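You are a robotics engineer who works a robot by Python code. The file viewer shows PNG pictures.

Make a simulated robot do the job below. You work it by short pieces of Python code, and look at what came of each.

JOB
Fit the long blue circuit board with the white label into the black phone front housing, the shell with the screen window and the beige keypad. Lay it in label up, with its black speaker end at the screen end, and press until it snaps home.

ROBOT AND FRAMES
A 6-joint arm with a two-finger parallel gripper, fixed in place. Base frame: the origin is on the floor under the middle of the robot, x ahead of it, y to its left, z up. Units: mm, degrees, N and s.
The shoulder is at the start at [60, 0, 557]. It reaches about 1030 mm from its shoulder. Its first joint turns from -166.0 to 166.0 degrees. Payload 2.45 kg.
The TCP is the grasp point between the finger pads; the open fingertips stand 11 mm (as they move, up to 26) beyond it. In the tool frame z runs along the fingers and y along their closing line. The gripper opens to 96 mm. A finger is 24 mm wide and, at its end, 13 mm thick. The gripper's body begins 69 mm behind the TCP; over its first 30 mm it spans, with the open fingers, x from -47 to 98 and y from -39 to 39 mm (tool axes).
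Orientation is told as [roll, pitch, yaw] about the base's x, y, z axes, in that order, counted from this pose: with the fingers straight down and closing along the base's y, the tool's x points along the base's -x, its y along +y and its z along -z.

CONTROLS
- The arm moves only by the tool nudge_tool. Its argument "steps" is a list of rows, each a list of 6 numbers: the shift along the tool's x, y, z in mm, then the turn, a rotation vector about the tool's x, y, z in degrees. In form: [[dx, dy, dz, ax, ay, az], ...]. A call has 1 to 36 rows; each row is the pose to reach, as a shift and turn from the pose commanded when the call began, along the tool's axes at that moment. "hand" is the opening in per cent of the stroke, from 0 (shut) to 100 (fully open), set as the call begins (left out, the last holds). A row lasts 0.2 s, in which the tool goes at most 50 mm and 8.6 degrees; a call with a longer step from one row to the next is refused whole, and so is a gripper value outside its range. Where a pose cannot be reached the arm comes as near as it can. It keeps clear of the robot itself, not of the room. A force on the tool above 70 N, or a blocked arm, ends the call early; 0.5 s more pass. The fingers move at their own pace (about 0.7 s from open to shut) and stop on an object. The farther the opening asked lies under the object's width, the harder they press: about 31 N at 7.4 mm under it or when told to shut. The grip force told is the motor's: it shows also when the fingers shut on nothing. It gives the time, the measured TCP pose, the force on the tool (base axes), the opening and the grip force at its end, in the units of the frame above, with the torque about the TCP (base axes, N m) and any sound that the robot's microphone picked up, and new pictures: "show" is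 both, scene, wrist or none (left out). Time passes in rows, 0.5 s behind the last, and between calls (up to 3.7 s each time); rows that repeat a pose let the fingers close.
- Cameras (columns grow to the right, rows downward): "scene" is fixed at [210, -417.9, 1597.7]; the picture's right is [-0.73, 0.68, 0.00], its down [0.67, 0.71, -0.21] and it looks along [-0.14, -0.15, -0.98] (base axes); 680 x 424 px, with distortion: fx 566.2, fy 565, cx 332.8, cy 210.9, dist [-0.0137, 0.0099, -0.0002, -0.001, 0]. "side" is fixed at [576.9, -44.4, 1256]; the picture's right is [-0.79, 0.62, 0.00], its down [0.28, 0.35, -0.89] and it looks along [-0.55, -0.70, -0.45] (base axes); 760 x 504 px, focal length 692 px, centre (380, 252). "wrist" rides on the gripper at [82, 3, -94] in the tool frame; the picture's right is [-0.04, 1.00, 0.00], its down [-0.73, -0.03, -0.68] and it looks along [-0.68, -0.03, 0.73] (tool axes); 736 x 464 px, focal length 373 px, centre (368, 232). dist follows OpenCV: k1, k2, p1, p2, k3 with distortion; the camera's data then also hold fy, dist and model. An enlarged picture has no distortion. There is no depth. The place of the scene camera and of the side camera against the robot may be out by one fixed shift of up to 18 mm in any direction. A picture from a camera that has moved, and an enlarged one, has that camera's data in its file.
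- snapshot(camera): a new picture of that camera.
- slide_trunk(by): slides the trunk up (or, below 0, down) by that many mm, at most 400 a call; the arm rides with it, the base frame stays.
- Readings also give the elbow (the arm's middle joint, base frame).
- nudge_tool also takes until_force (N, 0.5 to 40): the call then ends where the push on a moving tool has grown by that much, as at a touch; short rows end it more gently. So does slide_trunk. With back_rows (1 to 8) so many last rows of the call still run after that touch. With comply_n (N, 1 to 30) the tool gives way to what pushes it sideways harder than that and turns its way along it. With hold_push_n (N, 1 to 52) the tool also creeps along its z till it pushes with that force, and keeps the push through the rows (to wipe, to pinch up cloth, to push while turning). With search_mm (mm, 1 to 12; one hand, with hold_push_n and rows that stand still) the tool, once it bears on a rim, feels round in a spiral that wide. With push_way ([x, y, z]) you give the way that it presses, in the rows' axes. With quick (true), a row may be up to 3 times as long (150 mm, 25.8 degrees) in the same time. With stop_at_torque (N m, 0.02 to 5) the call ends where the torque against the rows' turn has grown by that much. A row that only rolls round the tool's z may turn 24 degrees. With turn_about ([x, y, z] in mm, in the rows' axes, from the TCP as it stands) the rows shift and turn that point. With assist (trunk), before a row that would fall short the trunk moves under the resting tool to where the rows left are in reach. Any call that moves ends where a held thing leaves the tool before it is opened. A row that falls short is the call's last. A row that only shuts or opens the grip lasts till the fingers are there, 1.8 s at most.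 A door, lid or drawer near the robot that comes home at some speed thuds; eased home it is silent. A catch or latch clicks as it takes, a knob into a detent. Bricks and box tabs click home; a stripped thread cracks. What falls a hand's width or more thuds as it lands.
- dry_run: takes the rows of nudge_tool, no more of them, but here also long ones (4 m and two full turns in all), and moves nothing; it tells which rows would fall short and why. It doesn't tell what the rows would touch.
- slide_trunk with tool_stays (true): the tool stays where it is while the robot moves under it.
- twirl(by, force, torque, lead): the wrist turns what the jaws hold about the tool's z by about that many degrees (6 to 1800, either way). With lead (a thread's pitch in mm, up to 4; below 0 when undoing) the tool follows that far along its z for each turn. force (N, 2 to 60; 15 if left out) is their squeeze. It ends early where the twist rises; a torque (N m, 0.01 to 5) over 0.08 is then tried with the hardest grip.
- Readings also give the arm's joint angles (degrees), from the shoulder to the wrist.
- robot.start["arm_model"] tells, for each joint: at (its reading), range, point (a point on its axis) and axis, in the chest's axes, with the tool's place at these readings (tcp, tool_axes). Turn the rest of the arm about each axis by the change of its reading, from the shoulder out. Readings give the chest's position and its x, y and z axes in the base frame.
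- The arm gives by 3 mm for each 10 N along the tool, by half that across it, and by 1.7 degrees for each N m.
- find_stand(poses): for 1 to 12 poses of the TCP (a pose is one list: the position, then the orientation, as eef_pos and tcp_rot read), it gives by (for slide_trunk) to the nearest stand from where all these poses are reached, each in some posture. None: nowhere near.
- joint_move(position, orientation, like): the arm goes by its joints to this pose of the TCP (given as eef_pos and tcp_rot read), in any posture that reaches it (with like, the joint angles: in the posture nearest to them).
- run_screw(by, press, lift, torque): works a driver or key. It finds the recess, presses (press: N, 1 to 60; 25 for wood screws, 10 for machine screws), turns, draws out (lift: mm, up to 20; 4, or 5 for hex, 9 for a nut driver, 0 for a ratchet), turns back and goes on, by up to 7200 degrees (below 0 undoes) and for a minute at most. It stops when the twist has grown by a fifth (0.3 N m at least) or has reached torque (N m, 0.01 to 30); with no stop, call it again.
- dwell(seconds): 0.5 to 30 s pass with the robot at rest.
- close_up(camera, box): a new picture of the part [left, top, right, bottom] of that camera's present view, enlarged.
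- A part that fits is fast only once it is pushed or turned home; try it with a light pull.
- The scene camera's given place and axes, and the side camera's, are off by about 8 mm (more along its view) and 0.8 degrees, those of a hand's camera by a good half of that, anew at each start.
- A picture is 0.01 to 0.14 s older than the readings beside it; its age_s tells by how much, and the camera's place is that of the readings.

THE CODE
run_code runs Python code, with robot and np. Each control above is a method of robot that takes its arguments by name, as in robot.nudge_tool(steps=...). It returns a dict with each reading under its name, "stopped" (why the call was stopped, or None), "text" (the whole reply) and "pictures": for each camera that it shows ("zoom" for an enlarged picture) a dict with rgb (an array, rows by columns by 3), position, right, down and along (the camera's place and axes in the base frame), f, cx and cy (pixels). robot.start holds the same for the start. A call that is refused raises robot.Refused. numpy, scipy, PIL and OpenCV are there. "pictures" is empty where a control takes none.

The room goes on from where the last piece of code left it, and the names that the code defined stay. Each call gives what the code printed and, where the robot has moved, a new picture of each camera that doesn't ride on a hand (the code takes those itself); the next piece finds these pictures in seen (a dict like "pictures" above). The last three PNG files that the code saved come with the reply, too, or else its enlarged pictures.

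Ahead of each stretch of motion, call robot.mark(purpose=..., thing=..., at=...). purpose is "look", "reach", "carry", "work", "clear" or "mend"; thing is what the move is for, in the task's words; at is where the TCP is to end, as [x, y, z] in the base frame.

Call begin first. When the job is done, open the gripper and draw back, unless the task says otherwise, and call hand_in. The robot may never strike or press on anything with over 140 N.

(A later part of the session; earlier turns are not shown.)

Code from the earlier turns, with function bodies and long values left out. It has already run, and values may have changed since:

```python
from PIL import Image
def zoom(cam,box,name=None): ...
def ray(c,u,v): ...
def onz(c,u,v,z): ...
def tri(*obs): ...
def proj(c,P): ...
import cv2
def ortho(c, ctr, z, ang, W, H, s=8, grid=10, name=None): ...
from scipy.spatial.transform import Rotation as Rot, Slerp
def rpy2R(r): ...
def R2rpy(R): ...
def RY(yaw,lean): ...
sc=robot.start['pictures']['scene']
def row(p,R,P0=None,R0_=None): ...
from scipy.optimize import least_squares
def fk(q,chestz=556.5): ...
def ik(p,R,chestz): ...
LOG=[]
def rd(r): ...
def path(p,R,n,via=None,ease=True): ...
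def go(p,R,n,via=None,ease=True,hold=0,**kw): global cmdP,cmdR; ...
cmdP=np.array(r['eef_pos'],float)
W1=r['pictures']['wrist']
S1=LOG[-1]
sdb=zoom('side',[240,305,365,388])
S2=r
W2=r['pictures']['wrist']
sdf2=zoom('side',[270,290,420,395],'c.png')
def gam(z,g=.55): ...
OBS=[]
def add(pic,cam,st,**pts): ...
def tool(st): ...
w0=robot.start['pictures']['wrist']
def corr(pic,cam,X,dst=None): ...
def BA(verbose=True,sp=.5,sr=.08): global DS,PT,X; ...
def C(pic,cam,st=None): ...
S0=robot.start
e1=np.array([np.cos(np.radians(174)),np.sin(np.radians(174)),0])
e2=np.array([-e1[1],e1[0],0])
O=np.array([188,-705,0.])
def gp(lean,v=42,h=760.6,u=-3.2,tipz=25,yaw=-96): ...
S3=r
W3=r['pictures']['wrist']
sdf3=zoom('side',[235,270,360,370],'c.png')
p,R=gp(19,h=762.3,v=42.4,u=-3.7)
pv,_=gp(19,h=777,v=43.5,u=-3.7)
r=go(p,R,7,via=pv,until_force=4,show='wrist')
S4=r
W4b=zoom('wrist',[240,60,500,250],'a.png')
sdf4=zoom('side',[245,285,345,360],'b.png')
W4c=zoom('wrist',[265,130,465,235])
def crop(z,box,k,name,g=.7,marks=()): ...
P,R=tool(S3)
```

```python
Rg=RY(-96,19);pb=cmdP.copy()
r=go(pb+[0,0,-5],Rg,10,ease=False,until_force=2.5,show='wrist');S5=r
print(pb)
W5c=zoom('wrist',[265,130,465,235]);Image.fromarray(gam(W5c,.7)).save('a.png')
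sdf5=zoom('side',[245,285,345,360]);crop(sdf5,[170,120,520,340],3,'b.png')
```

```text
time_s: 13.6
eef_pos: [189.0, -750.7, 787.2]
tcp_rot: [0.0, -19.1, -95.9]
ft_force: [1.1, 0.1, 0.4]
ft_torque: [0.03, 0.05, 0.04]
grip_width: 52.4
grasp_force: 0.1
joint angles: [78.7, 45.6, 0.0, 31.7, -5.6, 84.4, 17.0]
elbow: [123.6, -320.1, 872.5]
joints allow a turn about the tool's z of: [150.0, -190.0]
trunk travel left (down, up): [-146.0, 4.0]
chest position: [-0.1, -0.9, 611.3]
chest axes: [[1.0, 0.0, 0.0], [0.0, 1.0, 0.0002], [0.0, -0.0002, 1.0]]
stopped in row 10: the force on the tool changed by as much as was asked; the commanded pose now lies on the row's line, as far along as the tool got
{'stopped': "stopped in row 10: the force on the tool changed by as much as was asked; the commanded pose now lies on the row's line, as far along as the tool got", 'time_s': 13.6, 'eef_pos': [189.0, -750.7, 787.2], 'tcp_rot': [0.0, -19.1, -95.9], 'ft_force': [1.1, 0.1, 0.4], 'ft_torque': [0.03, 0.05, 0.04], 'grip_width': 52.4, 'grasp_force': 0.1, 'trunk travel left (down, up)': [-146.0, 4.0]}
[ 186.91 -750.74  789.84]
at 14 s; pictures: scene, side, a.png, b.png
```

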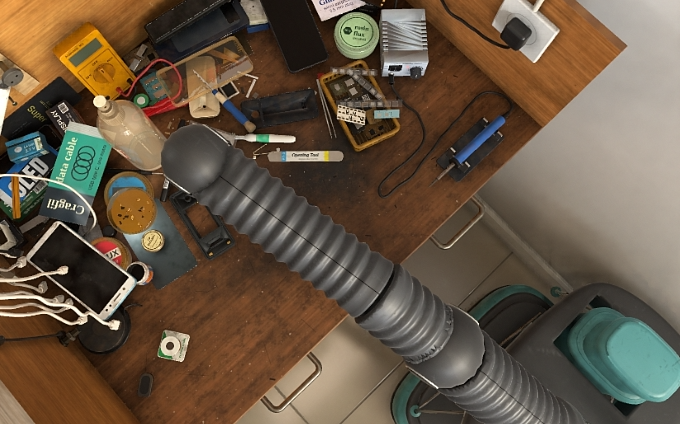

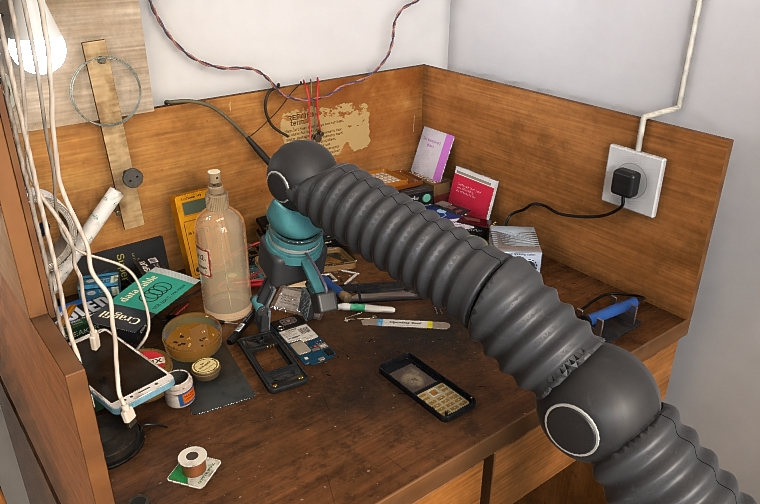

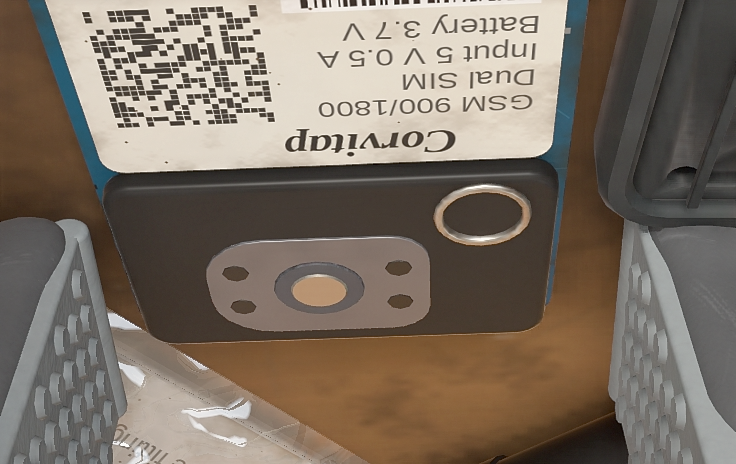

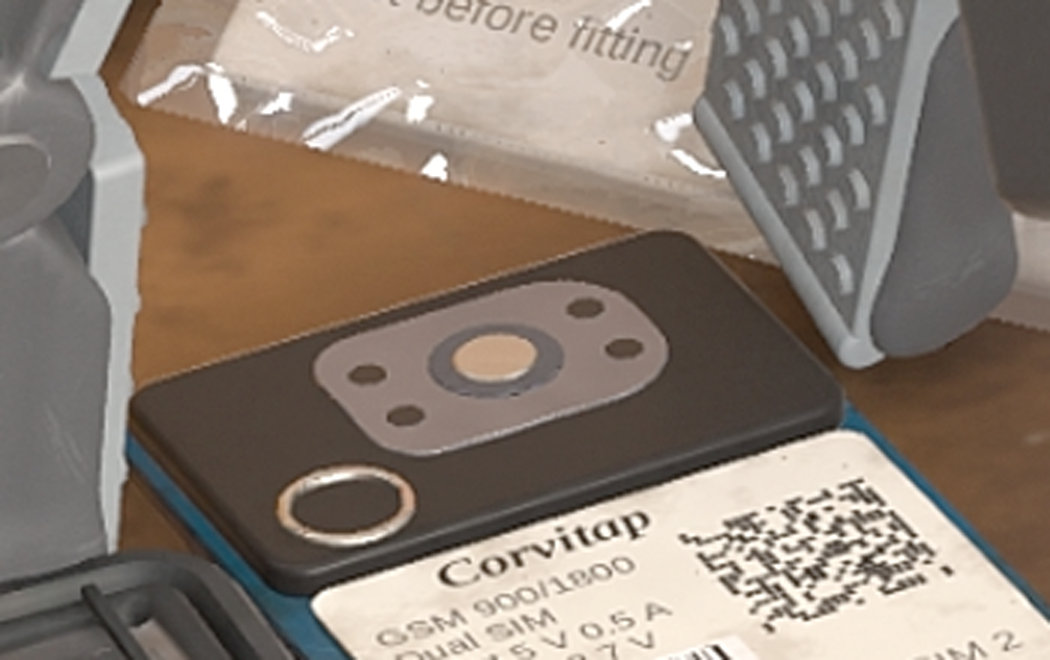

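```python
zz=zoom('side',[250,265,360,345],'a.png')
zw=zoom('wrist',[130,120,430,330],'b.png')
Image.fromarray(cv2.resize(sc['rgb'][90:180,160:300],None,fx=6,fy=6,interpolation=cv2.INTER_CUBIC)).save('c.png')
csc=C(sc,'scene')
for uv in ((237,127),(232,150),(188,142),(193,120)): 
    q=onz(csc,*uv,768);print(q,(q-O)@e1,(q-O)@e2)
```

```text
[ 106.8  -764.75  768.  ] 74.51495236940819 67.90710281173267
[ 137.75 -741.42  768.  ] 46.16599025486185 41.47293144211104
[ 179.39 -799.11  768.  ] -1.2776988344768518 94.49320916327044
[ 149.8  -821.75  768.  ] 25.791157601524777 120.10756517562476
at 14 s; pictures: a.png, b.png, c.png
```

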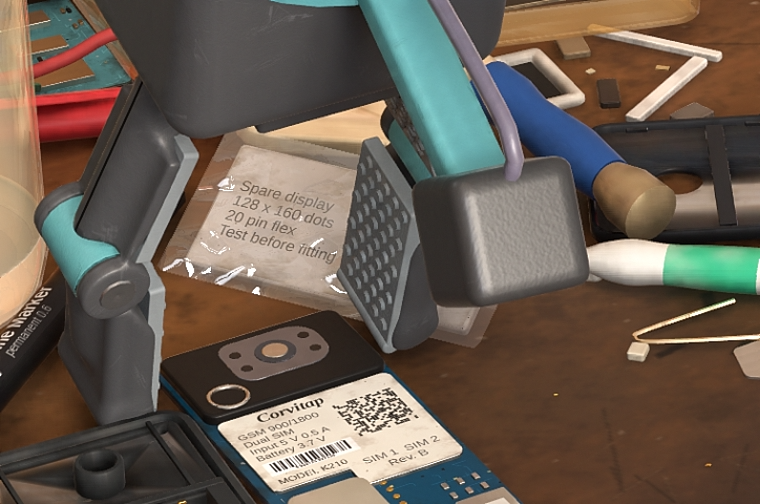

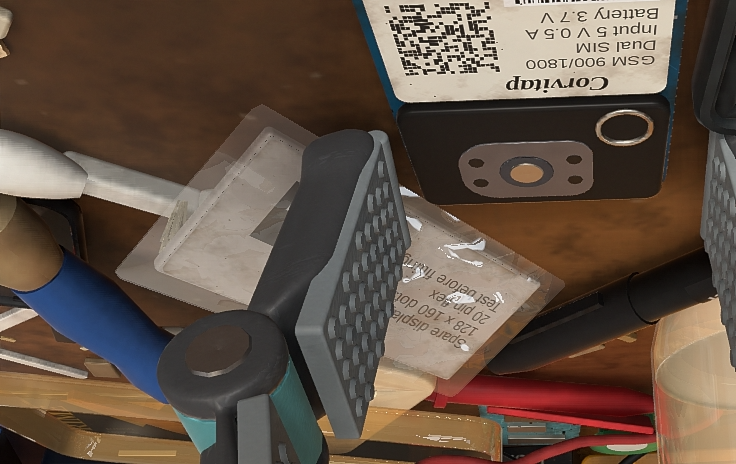

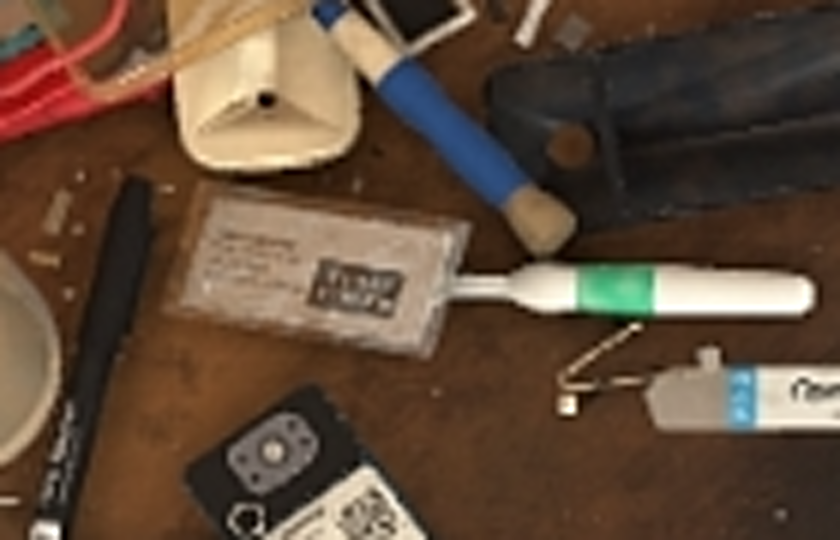

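```python
add(W4b,'wrist',S4,spk=(334.5,320.5),ring=(443,269.5),d1=(281,309.5),d2=(284,332),d3=(386.5,306),d4=(387.5,329))
add(W5c,'wrist',S5,spk=(319.5,290),ring=(482.5,215),d1=(235.5,274),d2=(243,307),d3=(399,268),d4=(400,301.5))
f3=lambda u,v:(170+(u+.5)/3-.5,120+(v+.5)/3-.5)
add(sdf4,'side',S4,Tqmn=f3(877,306),Tqmf=f3(728,72),Tqpn=f3(123,531))
add(sdf5,'side',S5,Tqmn=f3(859,348),Tqmf=f3(710,114))
add(sdf4,'side',None,d1=f3(624,348),d2=f3(584,308),d3=f3(405,415),d4=f3(367,374))
OBS[:]=[o for o in OBS if not(o[3]=='Tqmf' and o[0] is sdf3)]
add(sdf3,'side',S3,Tqmf=(170+695.5/3-.5,100+105.5/3-.5))
BA(verbose=False,sp=.8,sr=.08)
for n in ('spk','ring','d1','red','sp1','sp2','m1','Tqmn','Tqpn','Tpn','hA','hB','hC','hD'): print(n,PT[n])
def true(st):
    P,R=tool(st);d=DS[id(st)];return P+d[:3],Rot.from_rotvec(d[3:],degrees=True).as_matrix()@R
for s in (S3,S4,S5):
    P,R=true(s);print(P,[((q-O)@e1,(q-O)@e2,q[2]) for q in (P+R@PT['Tqmn'],P+R@PT['Tqpn'])])
print('spk uv',(PT['spk']-O)@e1,(PT['spk']-O)@e2)
```

```text
res side fboss [2.14 1.16]
  res side Tpn [ 0.59 -2.19]
  res side Tmn [-1.    2.52]
  res wrist Tomf [ 2.07 -0.33]
  res wrist Topf [3.23 0.79]
  res wrist Tqpn [-2.48  0.54]
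  res side Tqmn [ 1.69 10.6 ]
  res side Tqmf [1.73 9.73]
  res side Tqpn [-0.56 13.91]
  res side Tqmn [-2.39 -3.46]
  res side Tqmf [-2.02 -4.41]
cost 127.17781175987164 185
{'scene': array([ -1.47,  -1.45, -14.27,   0.31,  -0.3 ,   0.22]), 'side': array([ 0.24,  1.79,  4.06,  0.42,  0.03, -0.15]), 'wrist': array([ 0.57, -6.84, -0.82,  0.11,  0.13,  0.18]), 'shift': array([ 0.46, -5.8 ,  7.35])}
[array([-0.21,  0.  ,  0.35, -0.01,  0.05,  0.02]), array([ 0.2 , -0.07,  0.07,  0.01, -0.04, -0.02]), array([-0.16,  0.24, -0.11,  0.  , -0.  , -0.  ]), array([-0.03, -1.3 , -0.77, -0.02,  0.02,  0.  ]), array([ 0.44,  0.6 , -0.68,  0.01,  0.02,  0.04]), array([-0.23,  0.33,  1.19,  0.01, -0.06, -0.05])]
spk [ 183.92 -753.2   765.53]
ring [ 200.99 -744.16  765.03]
d1 [ 176.28 -749.63  765.08]
red [ 186.12 -683.84  762.31]
sp1 [ 167.12 -638.58  759.73]
sp2 [ 141.76 -709.25  760.08]
m1 [  75.4  -497.39  759.45]
Tqmn [ 11.44 -27.43  22.85]
Tqpn [11.42 27.91 22.74]
Tpn [11.39 30.47 21.95]
hA [ 148.8  -591.43  762.73]
hB [ 110.76 -591.56  762.19]
hC [ 110.94 -479.87  771.18]
hD [ 149.02 -479.78  771.25]
[ 185.57 -745.6   807.03] [(np.float64(25.58349085866661), np.float64(37.376666844242806), np.float64(781.6544942699186)), (np.float64(-29.755345730736977), np.float64(37.22583952183451), np.float64(781.8326325656942))]
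[ 187.04 -749.3   788.22] [(np.float64(23.738176948868396), np.float64(40.90229807100831), np.float64(762.852424404881)), (np.float64(-31.600559248489756), np.float64(40.71686909629439), np.float64(763.0290861632144))]
[ 188.77 -750.37  788.39] [(np.float64(21.900913953638774), np.float64(41.72898400253204), np.float64(763.0290983461788)), (np.float64(-33.43812784702046), np.float64(41.66222549337039), np.float64(763.1943650659441))]
spk uv -0.9841090473929859 48.35738134476395
at 14 s; pictures: none, as the robot has not moved
```

```python
def orth(B): U,_,Vt=np.linalg.svd(B);return U@Vt
WP={id(S0):w0,id(S1):W1,id(S2):W2,id(S3):W3,id(S4):W4b,id(S5):W5c}
STS=[S0,S1,S2,S3,S4,S5]
raw=lambda st:(np.array(st['eef_pos'],float),rpy2R(st['tcp_rot']))
camB=lambda w:orth(np.c_[w['right'],w['down'],w['along']])
CAMT=np.mean([raw(s)[1].T@(WP[id(s)]['position']-raw(s)[0]) for s in STS],0)
CAMR=orth(np.mean([raw(s)[1].T@camB(WP[id(s)]) for s in STS],0))
def three(st):
    w=WP[id(st)];Rc=camB(w)@CAMR.T;Pc=w['position']-Rc@CAMT
    Pf,Rf,_=fk(st['joint angles'],st['chest position'][2])
    return [raw(st),(Pc,Rc),(Pf+[-.4,.2,-.4],orth(Rf))]
for s in STS: print([(p.round(1).tolist(),R2rpy(R).round(2).tolist()) for p,R in three(s)])
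def tool(st):
    t=three(st);return np.mean([a for a,b in t],0),orth(np.mean([b for a,b in t[:2]],0))
_corr=corr
def nomcam(pic,st):
    P,R=tool(st);B=R@CAMR;c=dict(pic);c.update(position=P+R@CAMT,right=B[:,0],down=B[:,1],along=B[:,2]);return c
NC={}
def nc(pic,st):
    if pic.get('nom'): return pic
    if id(pic) not in NC: c=nomcam(pic,st);c['nom']=True;NC[id(pic)]=(c,pic)
    return NC[id(pic)][0]
OBS[:]=[(nc(o[0],o[2]),)+o[1:] if o[1]=='wrist' else o for o in OBS]
def add(pic,cam,st,**pts):
    if cam=='wrist': WP.setdefault(id(st),pic);pic=nc(pic,st)
    for k,(u,v) in pts.items(): OBS.append((pic,cam,st,k,u,v))
def C(pic,cam,st=None):
    if cam=='wrist':
        WP.setdefault(id(st),pic);return corr(nc(pic,st),cam,X,(tool(st)[0],DS.get(id(st),np.zeros(6))))
    return corr(pic,cam,X)
BA(verbose=False,sp=.8,sr=.08)
for n in ('spk','ring','d1','red','sp1','sp2','m1','Tqmn','Tqpn','Tpn','hA','hB','hC','hD'): print(n,PT[n])
for s in (S3,S4,S5):
    P,R=true(s);print(P,[np.array([(q-O)@e1,(q-O)@e2,q[2]]) for q in (P+R@PT['Tqmn'],P+R@PT['Tqpn'])])
print('spk uv',(PT['spk']-O)@e1,(PT['spk']-O)@e2)
```

```text
[([326.6, -378.0, 927.4], [0.0, -0.1, 0.1]), ([326.4, -379.0, 927.5], [0.0, 0.03, 0.1]), ([326.2, -378.0, 927.2], [0.0, 0.01, -0.11])]
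[([230.3, -481.9, 859.1], [0.0, -0.1, -96.1]), ([230.6, -481.9, 858.4], [0.0, -0.08, -95.97]), ([229.9, -482.0, 859.3], [-0.09, -0.04, -96.11])]
[([213.8, -570.1, 841.2], [-0.1, -5.2, -96.0]), ([213.9, -570.3, 841.3], [-0.1, -5.11, -96.03]), ([214.0, -570.3, 841.3], [-0.11, -5.1, -96.03])]
[([185.6, -744.3, 807.8], [0.1, -19.1, -95.9]), ([186.6, -743.7, 807.8], [0.04, -19.14, -95.84]), ([186.7, -744.2, 808.2], [0.12, -19.18, -96.03])]
[([186.6, -749.9, 788.9], [0.1, -19.1, -95.9]), ([186.4, -750.9, 790.7], [0.11, -19.29, -96.01]), ([186.6, -750.2, 788.9], [0.05, -19.0, -96.01])]
[([189.0, -750.7, 787.2], [0.0, -19.1, -95.9]), ([188.8, -750.3, 785.9], [0.09, -19.12, -95.96]), ([187.6, -750.1, 787.6], [0.04, -19.12, -96.06])]
  res side fboss [2.23 1.32]
  res side Tmf [-0.26 -2.06]
cost 33.86696925374407 185
{'scene': array([ -1.33,  -1.21, -13.04,   0.25,  -0.29,   0.26]), 'side': array([ 0.03,  1.57,  4.92,  0.41,  0.08, -0.11]), 'wrist': array([ 0.89, -6.91, -0.73,  0.1 ,  0.11,  0.2 ]), 'shift': array([ 0.36, -6.53,  6.56])}
[array([ 0.04, -0.1 , -0.06,  0.02,  0.03,  0.05]), array([ 0.04, -0.01,  0.03, -0.01, -0.02, -0.02]), array([ 0.01, -0.04,  0.08, -0.  , -0.  , -0.  ]), array([ 0.06, -0.21, -0.53, -0.01,  0.02,  0.  ]), array([ 0.01,  0.19,  0.35,  0.01, -0.03,  0.  ]), array([-0.17,  0.23,  0.06,  0.  , -0.01, -0.01])]
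spk [ 184.09 -752.18  766.08]
ring [ 201.03 -743.28  765.53]
d1 [ 176.51 -748.6   765.68]
red [ 186.31 -683.09  762.84]
sp1 [ 167.41 -637.94  760.26]
sp2 [ 142.09 -708.35  760.65]
m1 [  76.08 -497.14  759.94]
Tqmn [ 11.44 -27.55  22.31]
Tqpn [11.38 27.47 22.23]
Tpn [11.37 30.37 21.39]
hA [ 149.17 -590.97  763.16]
hB [ 111.28 -591.05  762.69]
hC [ 111.52 -479.72  771.62]
hD [ 149.49 -479.67  771.7 ]
[ 186.37 -744.3   807.39] [array([ 25.05,  35.83, 782.54]), array([-29.97,  35.71, 782.68])]
[ 186.54 -750.12  789.83] [array([ 24.23,  41.59, 764.94]), array([-30.78,  41.55, 765.16])]
[ 188.28 -750.14  786.96] [array([ 22.53,  41.39, 762.12]), array([-32.49,  41.35, 762.26])]
spk uv -1.0473041783026014 47.33083185215738
at 14 s; pictures: none, as the robot has not moved
```

```python
cmdP=np.array([186.91,-750.74,786.8]);cmdR=Rg
r=go(cmdP+[-1.3,0.1,1.3],Rg,2,ease=False,hold=3,hand=37,show='wrist');S6=r
W6c=zoom('wrist',[265,130,465,235]);Image.fromarray(gam(W6c,.7)).save('a.png')
zz=zoom('side',[250,265,360,345],'b.png')
WP[id(S6)]=W6c;print(tool(S6)[0])
```

```text
{'stopped': None, 'time_s': 15.1, 'eef_pos': [185.7, -748.8, 788.4], 'tcp_rot': [0.0, -19.1, -95.9], 'ft_force': [0.1, -0.4, 1.4], 'ft_torque': [0.0, 0.0, 0.02], 'grip_width': 44.0, 'grasp_force': 24.3, 'trunk travel left (down, up)': [-146.0, 4.0]}
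[ 185.24 -749.06  788.15]
at 15 s; pictures: scene, side, a.png, b.png
```

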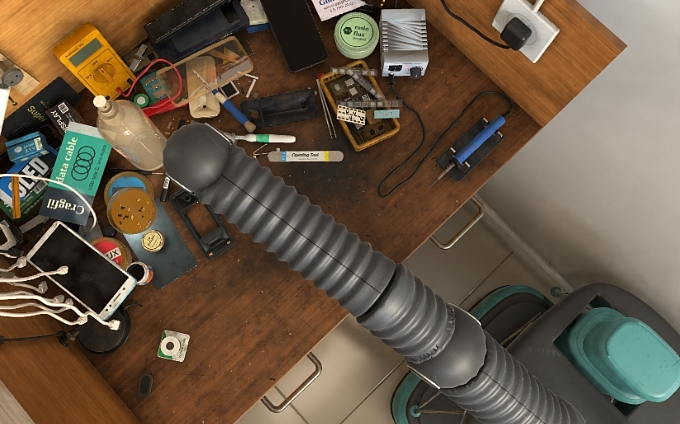

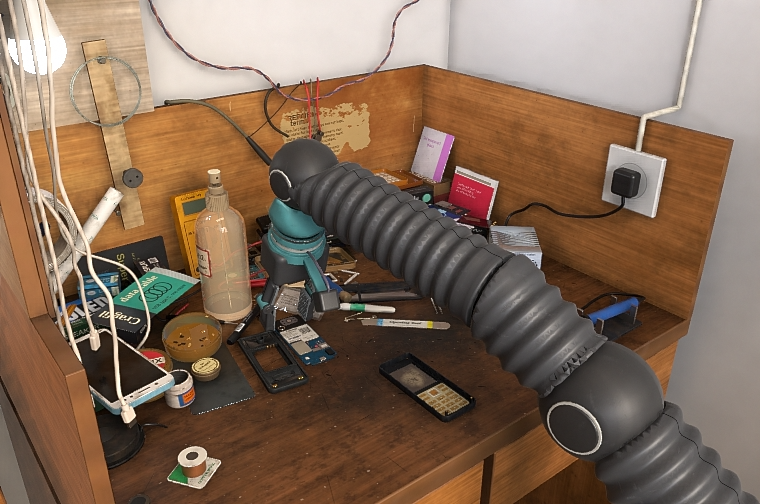

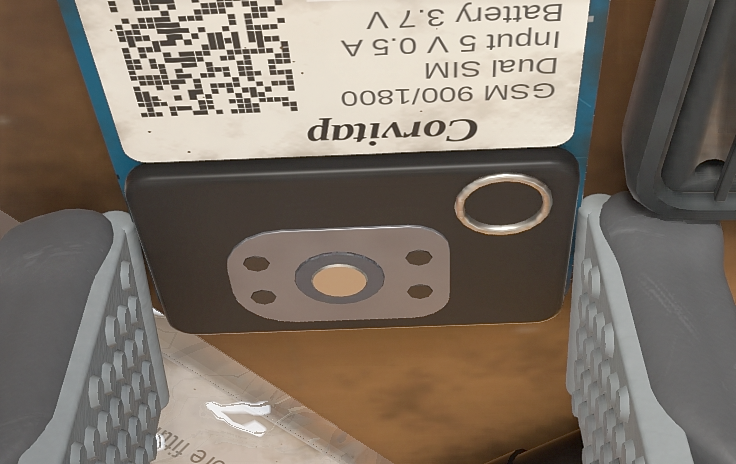

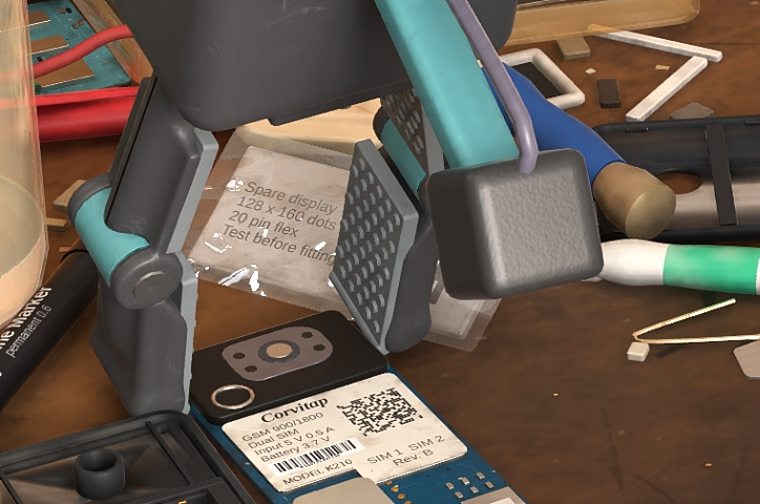

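```python
robot.mark(purpose='carry',thing='blue circuit board',at=[130.4,-579,798])
r=go(cmdP+[0.5,1,22],Rg,10,via=cmdP+[0.3,-2,11],hand=33,show='wrist');S7=r
W7=r['pictures']['wrist'];WP[id(S7)]=W7;Image.fromarray(W7['rgb']).save('a.png')
W7c=zoom('wrist',[265,130,465,235]);Image.fromarray(gam(W7c,.7)).save('b.png')
sdf7=zoom('side',[240,270,380,370],'c.png')
```

```text
time_s: 17.3
eef_pos: [186.4, -750.7, 808.6]
tcp_rot: [0.0, -19.0, -96.0]
ft_force: [-0.3, 0.1, -0.9]
ft_torque: [0.02, 0.0, 0.0]
grip_width: 34.9
grasp_force: 0.1
joint angles: [78.9, 48.8, 0.0, 22.2, -5.5, 90.7, 16.2]
elbow: [127.9, -333.0, 856.5]
joints allow a turn about the tool's z of: [150.0, -180.0]
trunk travel left (down, up): [-146.0, 4.0]
chest position: [-0.1, -0.9, 611.3]
chest axes: [[1.0, 0.0, 0.0], [0.0, 1.0, 0.0003], [0.0, -0.0003, 1.0]]
stopped in row 10: the held thing left the tool; the commanded pose is now the measured one
{'stopped': 'stopped in row 10: the held thing left the tool; the commanded pose is now the measured one', 'time_s': 17.3, 'eef_pos': [186.4, -750.7, 808.6], 'tcp_rot': [0.0, -19.0, -96.0], 'ft_force': [-0.3, 0.1, -0.9], 'ft_torque': [0.02, 0.0, 0.0], 'grip_width': 34.9, 'grasp_force': 0.1, 'trunk travel left (down, up)': [-146.0, 4.0]}
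at 17 s; pictures: scene, side, a.png, b.png, c.png
```

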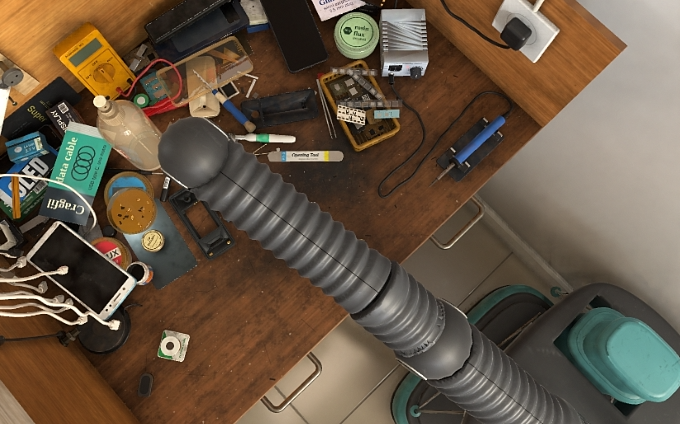

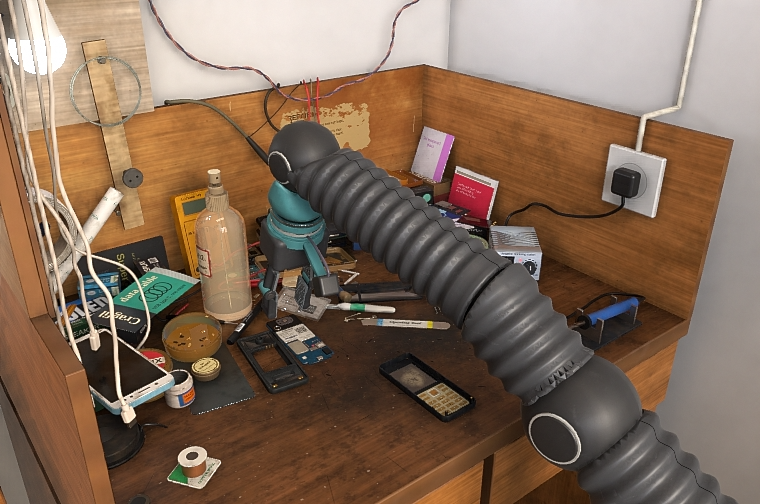

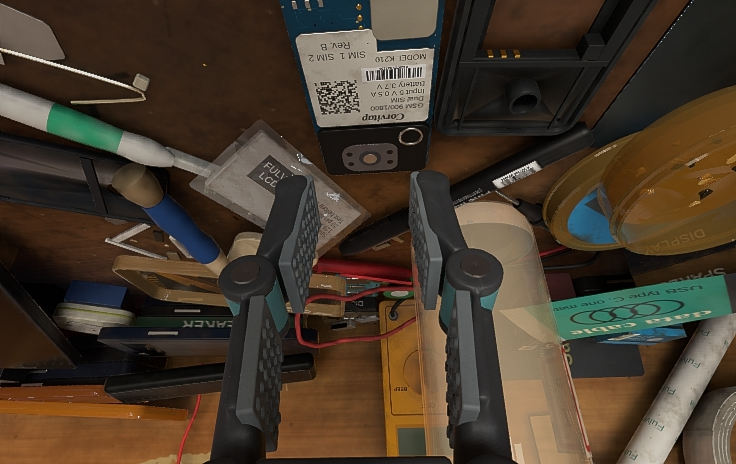

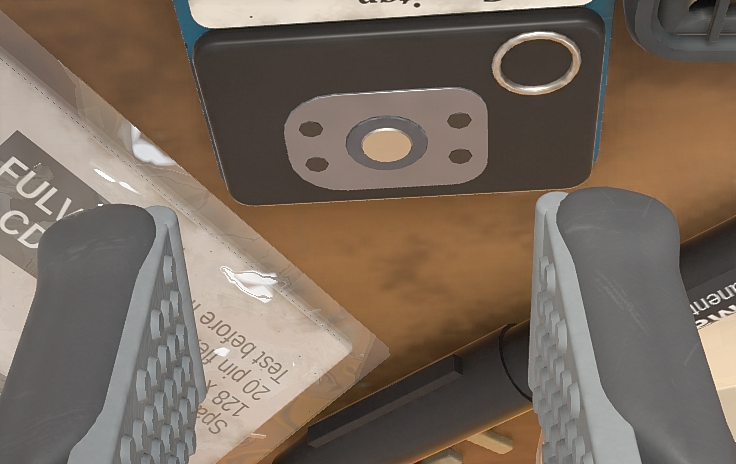

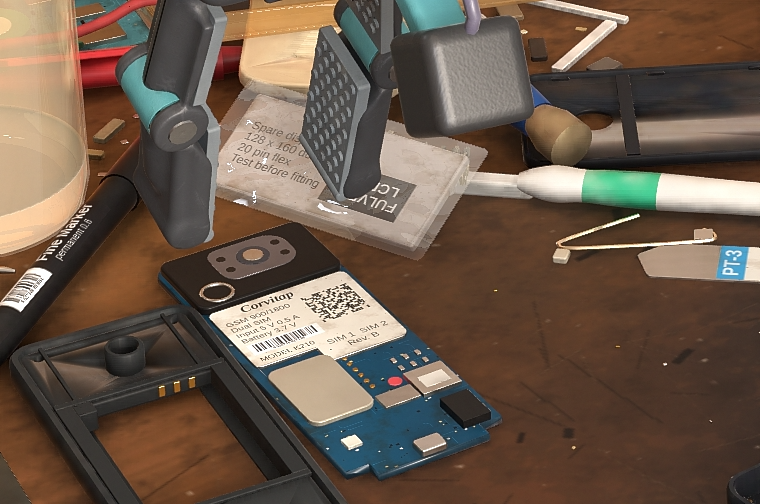

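```python
W7g=zoom('wrist',[170,105,400,265],'a.png')
crop(sdf7,[200,70,520,280],3,'b.png',g=.9)
crop(sdf2,[10,0,330,120],3,'c.png',g=.9)
```

```text
at 17 s; pictures: a.png, b.png, c.png
```

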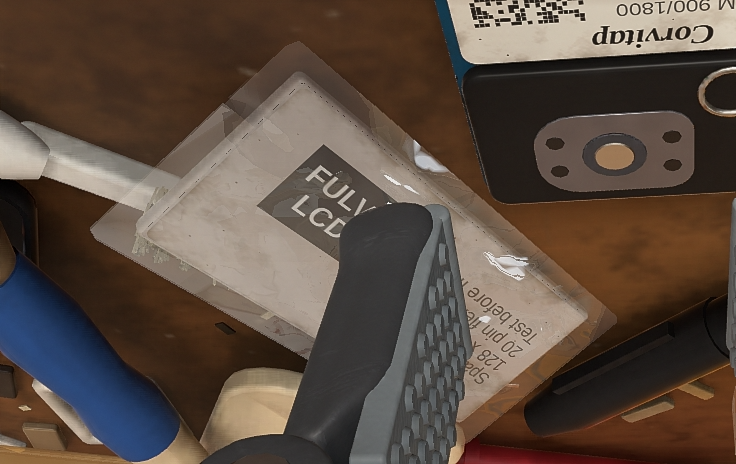

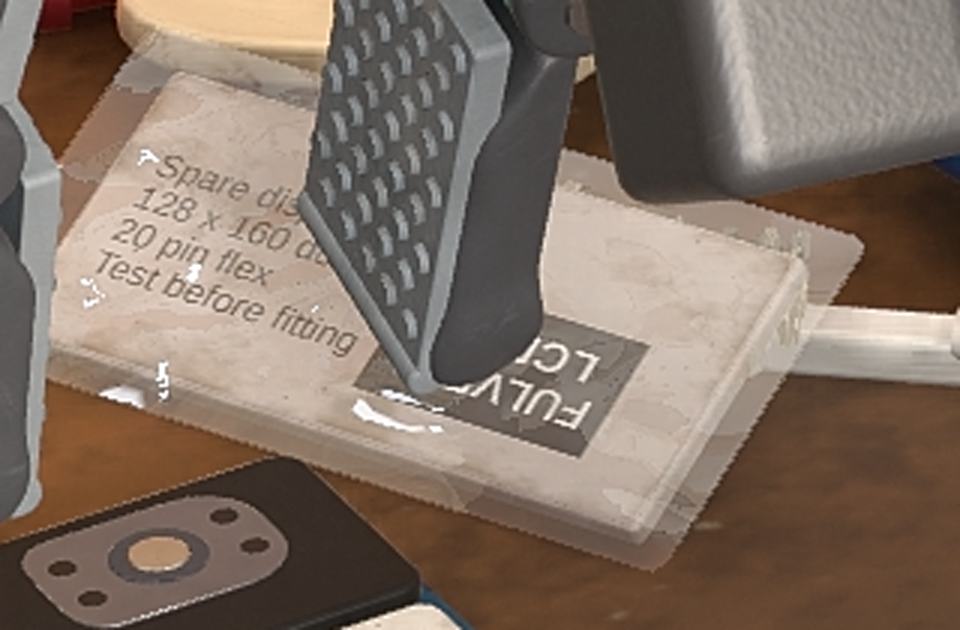

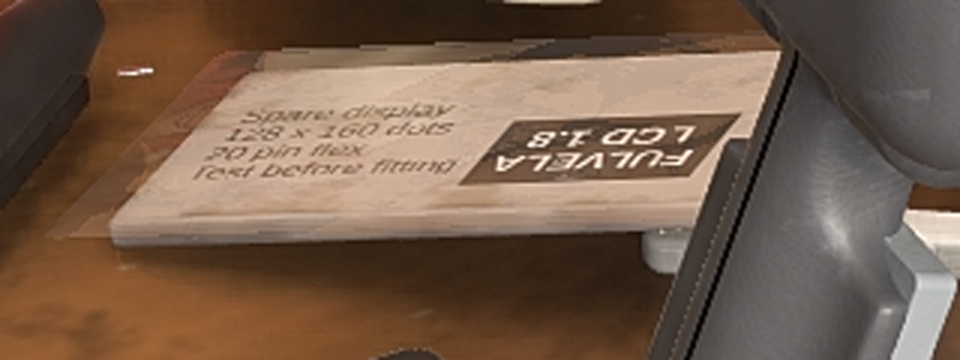

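```python
crop(W3,[170,150,380,260],5,'a.png',g=.9)
crop(sdf3,[255,100,560,210],3,'b.png',g=.9)
crop(W2,[260,300,380,370],8,'c.png',g=.9)
```

```text
at 17 s; pictures: a.png, b.png, c.png
```

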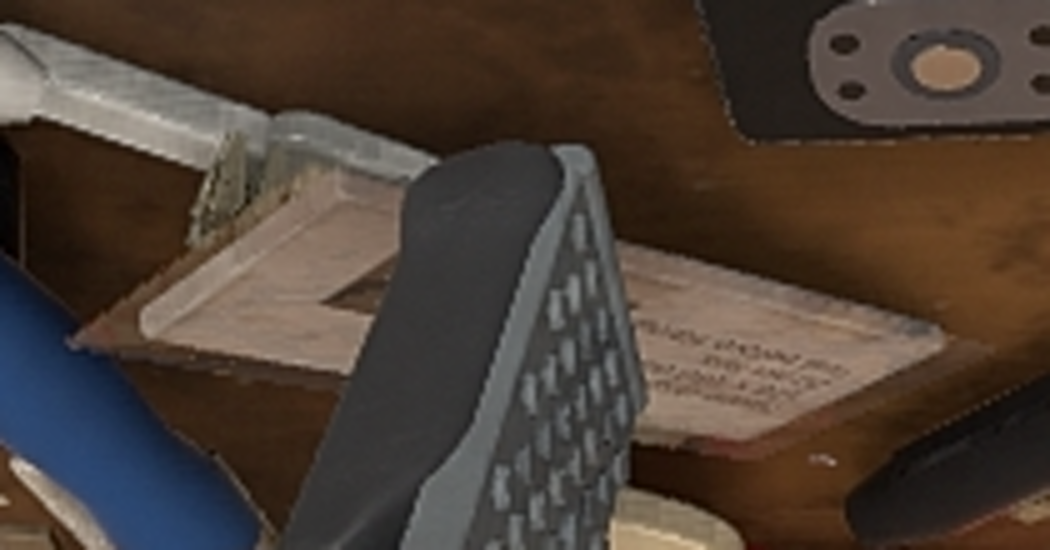

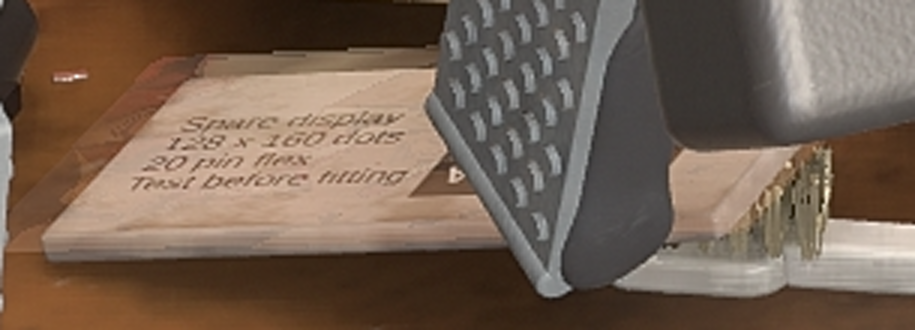

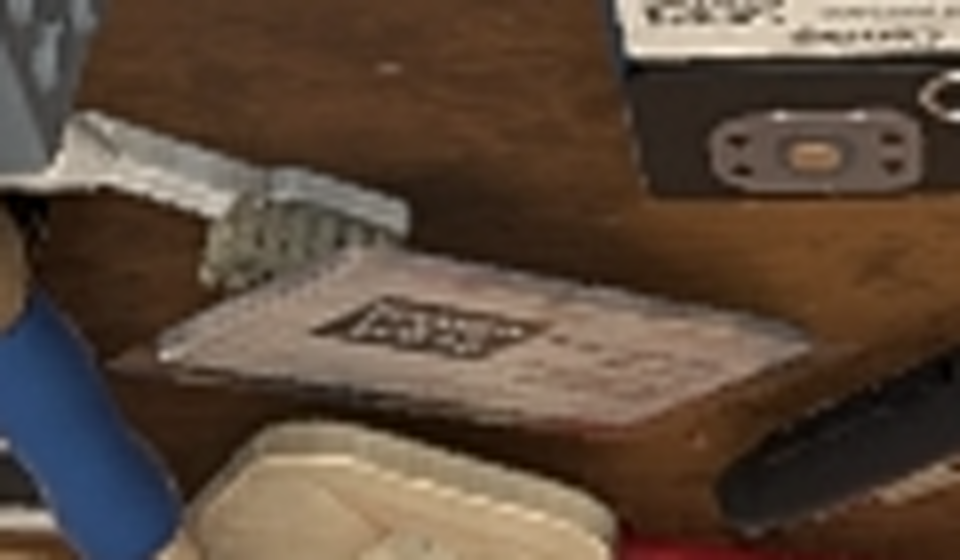

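```python
def cr(o,k,u,v): return (o[0]+(u+.5)/k-.5,o[1]+(v+.5)/k-.5)
before=[(C(W3,'wrist',S3),n,cr((170,150),5,*p)) for n,p in dict(A=(342,198),B=(148,338),D=(945,343),C=(755,440)).items()]
before+=[(C(sdf3,'side'),n,cr((255,100),3,*p)) for n,p in dict(A=(715,212),D=(45,235),C=(195,77)).items()]
before+=[(C(W2,'wrist',S2),n,cr((260,300),8,*p)) for n,p in dict(A=(365,258),B=(162,355),D=(808,348),C=(615,422)).items()]
before+=[(C(sc,'scene'),n,cr((160,90),6,*p)) for n,p in dict(A=(425,345),B=(458,232),C=(215,197),D=(187,308)).items()]
after=[(C(W7g,'wrist',S7),n,p) for n,p in dict(A=(303,82),B=(143,238),D=(588,325)).items()]
after+=[(C(sdf7,'side'),n,cr((200,70),3,*p)) for n,p in dict(A=(632,522),B=(800,258),C=(178,72)).items()]
sg=dict(A=(1,-1),B=(1,1),C=(-1,1),D=(-1,-1))
def bagpts(x,LW):
    R=Rot.from_rotvec(x[3:6]).as_matrix();return {n:x[:3]+R@[s[0]*LW[0]/2,s[1]*LW[1]/2,0] for n,s in sg.items()}
def fb(x):
    a=bagpts(x[:6],x[12:]);b=bagpts(x[6:12],x[12:])
    return np.ravel([proj(c,a[n])-p for c,n,p in before]+[proj(c,b[n])-p for c,n,p in after])
s=least_squares(fb,[140,-780,770,0,0,2.2]*2+[60,32]);xb=s.x;print(np.abs(s.fun).max(),xb[12:])
for x in (xb[:6],xb[6:12]): print(x[:3],bagpts(x,xb[12:]),Rot.from_rotvec(x[3:]).as_matrix()[:,2])
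dR=Rot.from_rotvec(xb[9:12])*Rot.from_rotvec(xb[3:6]).inv();print('turn',dR.as_rotvec(degrees=True),np.degrees(dR.magnitude()))
ortho(C(sdf7,'side'),[188,-705],762.8,174,130,150,s=6,name='a.png');
ortho(C(W7,'wrist',S7),O+50*e2+20*e1,762.8,174,150,150,s=6,name='b.png');
```

```text
4.678425303428185 [68.74 30.96]
[ 144.1  -780.66  771.43] {'A': array([ 138.29, -744.18,  778.94]), 'B': array([ 112.55, -761.38,  778.75]), 'C': array([ 149.9 , -817.15,  763.91]), 'D': array([ 175.65, -799.95,  764.1 ])} [ 0.11 -0.18  0.98]
[ 149.71 -776.56  770.32] {'A': array([ 148.85, -739.64,  762.79]), 'B': array([ 123.05, -750.53,  776.01]), 'C': array([ 150.57, -813.49,  777.86]), 'D': array([ 176.37, -802.6 ,  764.64])} [0.38 0.19 0.9 ]
turn [-24.39  15.83  -7.54] 30.03344287387732
at 17 s; pictures: a.png, b.png
```

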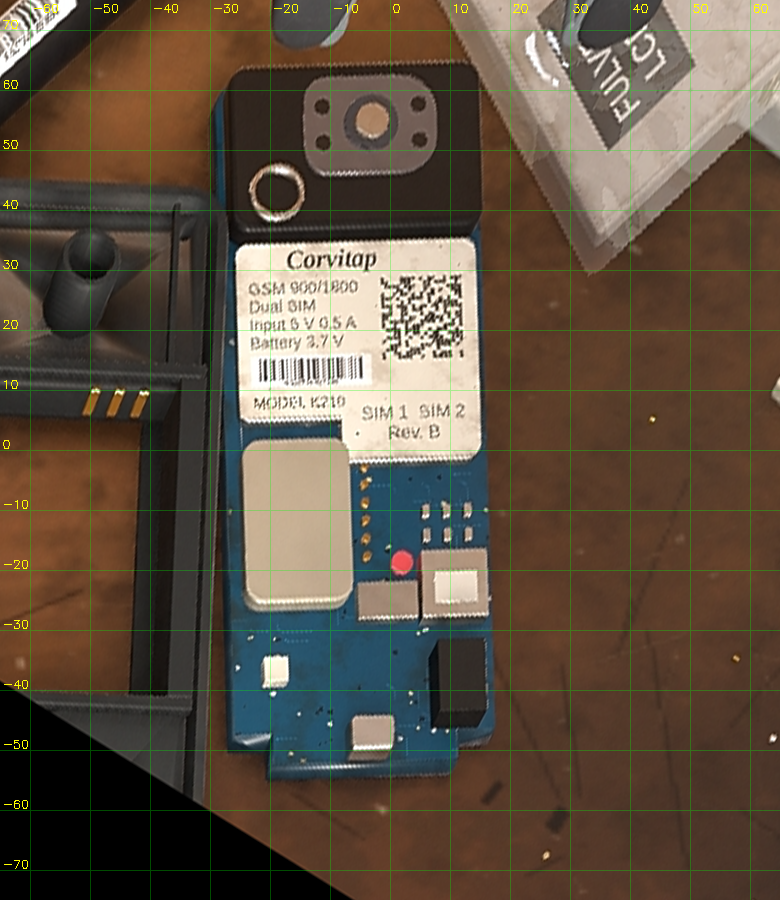

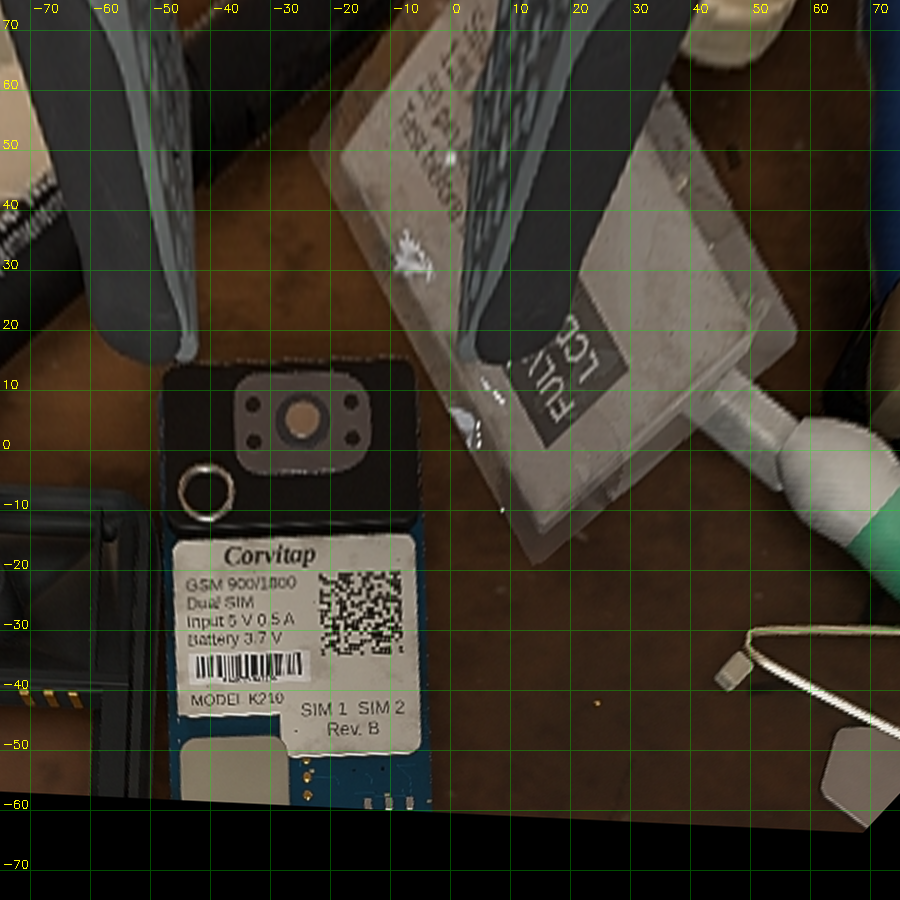

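```python
sdf7b=zoom('side',[235,270,360,370])
A_=cv2.resize(gam(sdf3,.8)[90:290,400:760],None,fx=2.5,fy=2.5,interpolation=cv2.INTER_CUBIC);B_=cv2.resize(gam(sdf7b,.8)[90:290,400:760],None,fx=2.5,fy=2.5,interpolation=cv2.INTER_CUBIC)
Image.fromarray(np.vstack([A_,B_])).save('a.png')
ims=[]
for w,s in((W2,S2),(W3,S3),(W7,S7)):
    c=C(w,'wrist',s);c['rgb']=gam(w,.8);ims.append(ortho(c,[130,-755],765,180,90,110,s=4.5))
Image.fromarray(np.hstack(ims)).save('b.png')
ims=[]
for w in(sdb,sdf2,sdf7):
    c=C(w,'side');c['rgb']=gam(w,.8);ims.append(ortho(c,[130,-755],765,180,90,110,s=4.5))
Image.fromarray(np.hstack(ims)).save('c.png')
for uv in((234,138),(246,138),(295,139)): print(onz(C(sc,'scene'),*uv,767))
```

```text
[ 122.13 -754.81  767.  ]
[ 108.34 -741.73  767.  ]
[  53.2  -687.13  767.  ]
at 17 s; pictures: a.png, b.png, c.png
```

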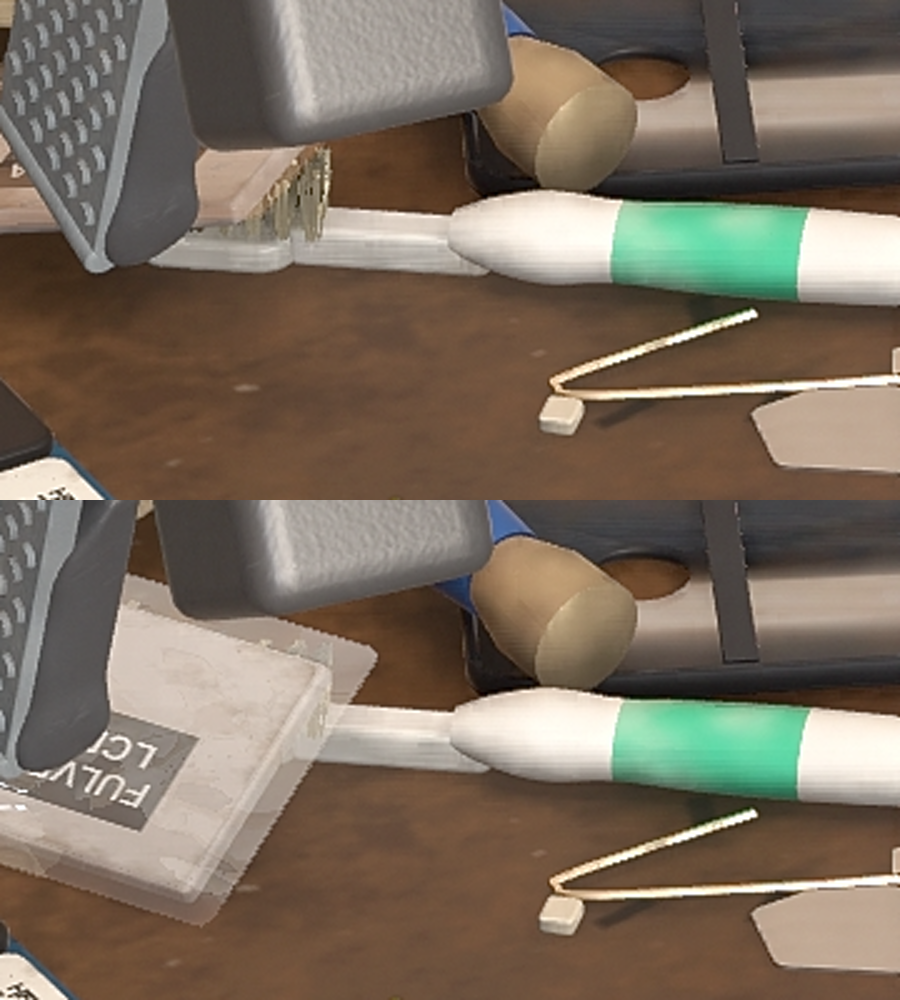

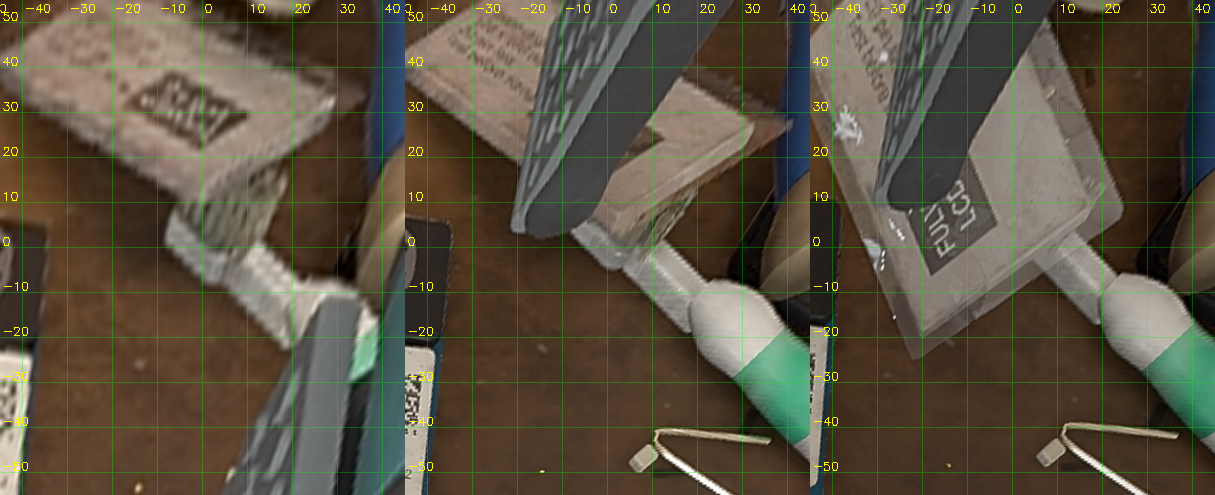

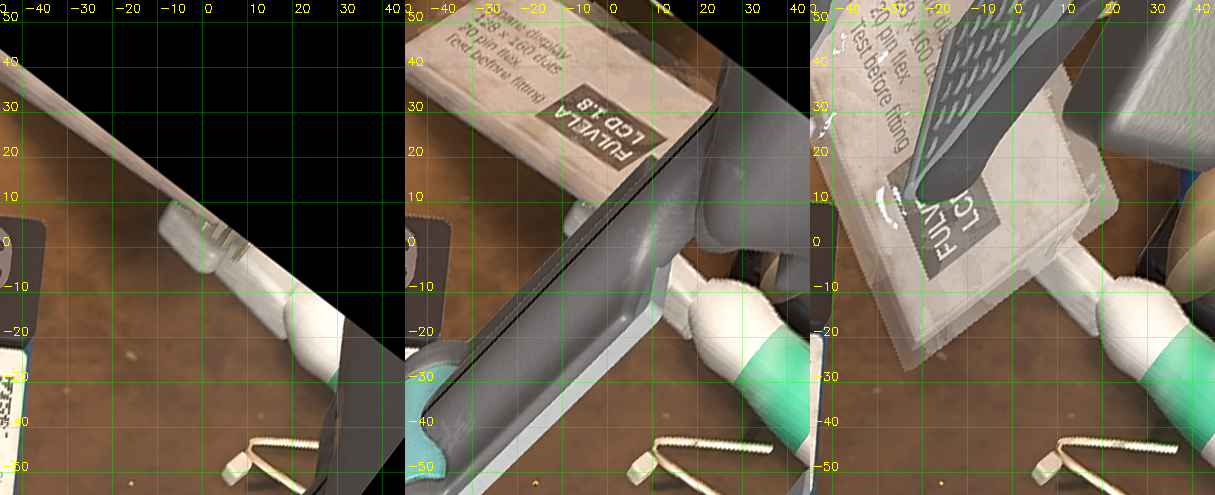

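```python
pend,_=gp(19,h=763.3,v=-50,u=12)
robot.mark(purpose='mend',thing='blue circuit board',at=[float(x) for x in pend])
p1,R=gp(19,h=766.0,v=11,u=-4);pv,_=gp(19,h=780,v=11,u=-4)
rows=path(p1,R,8,via=pv,ease=False)+[row(p1-[0,0,k],R) for k in (1,2,3,4,5,6)]
r=robot.nudge_tool(steps=rows,hand=17,until_force=3,show='wrist');rd(r);LOG.append(r);S8=r
W8=r['pictures']['wrist'];WP[id(S8)]=W8;print(tool(S8)[0],p1)
cmdP=np.r_[p1[:2],tool(S8)[0][2]];cmdR=R
Image.fromarray(W8['rgb']).save('a.png');sdf8=zoom('side',[240,290,380,390],'b.png')
```

```text
{'stopped': "stopped in row 12: the force on the tool changed by as much as was asked; the commanded pose now lies on the row's line, as far along as the tool got", 'time_s': 20.4, 'eef_pos': [189.9, -718.4, 791.8], 'tcp_rot': [0.0, -19.0, -96.0], 'ft_force': [-0.6, 0.4, 0.7], 'ft_torque': [0.01, -0.01, -0.02], 'grip_width': 16.3, 'grasp_force': 0.1, 'trunk travel left (down, up)': [-146.0, 4.0]}
[ 189.27 -718.03  792.82] [ 190.49 -719.55  793.54]
at 20 s; pictures: scene, side, a.png, b.png
```

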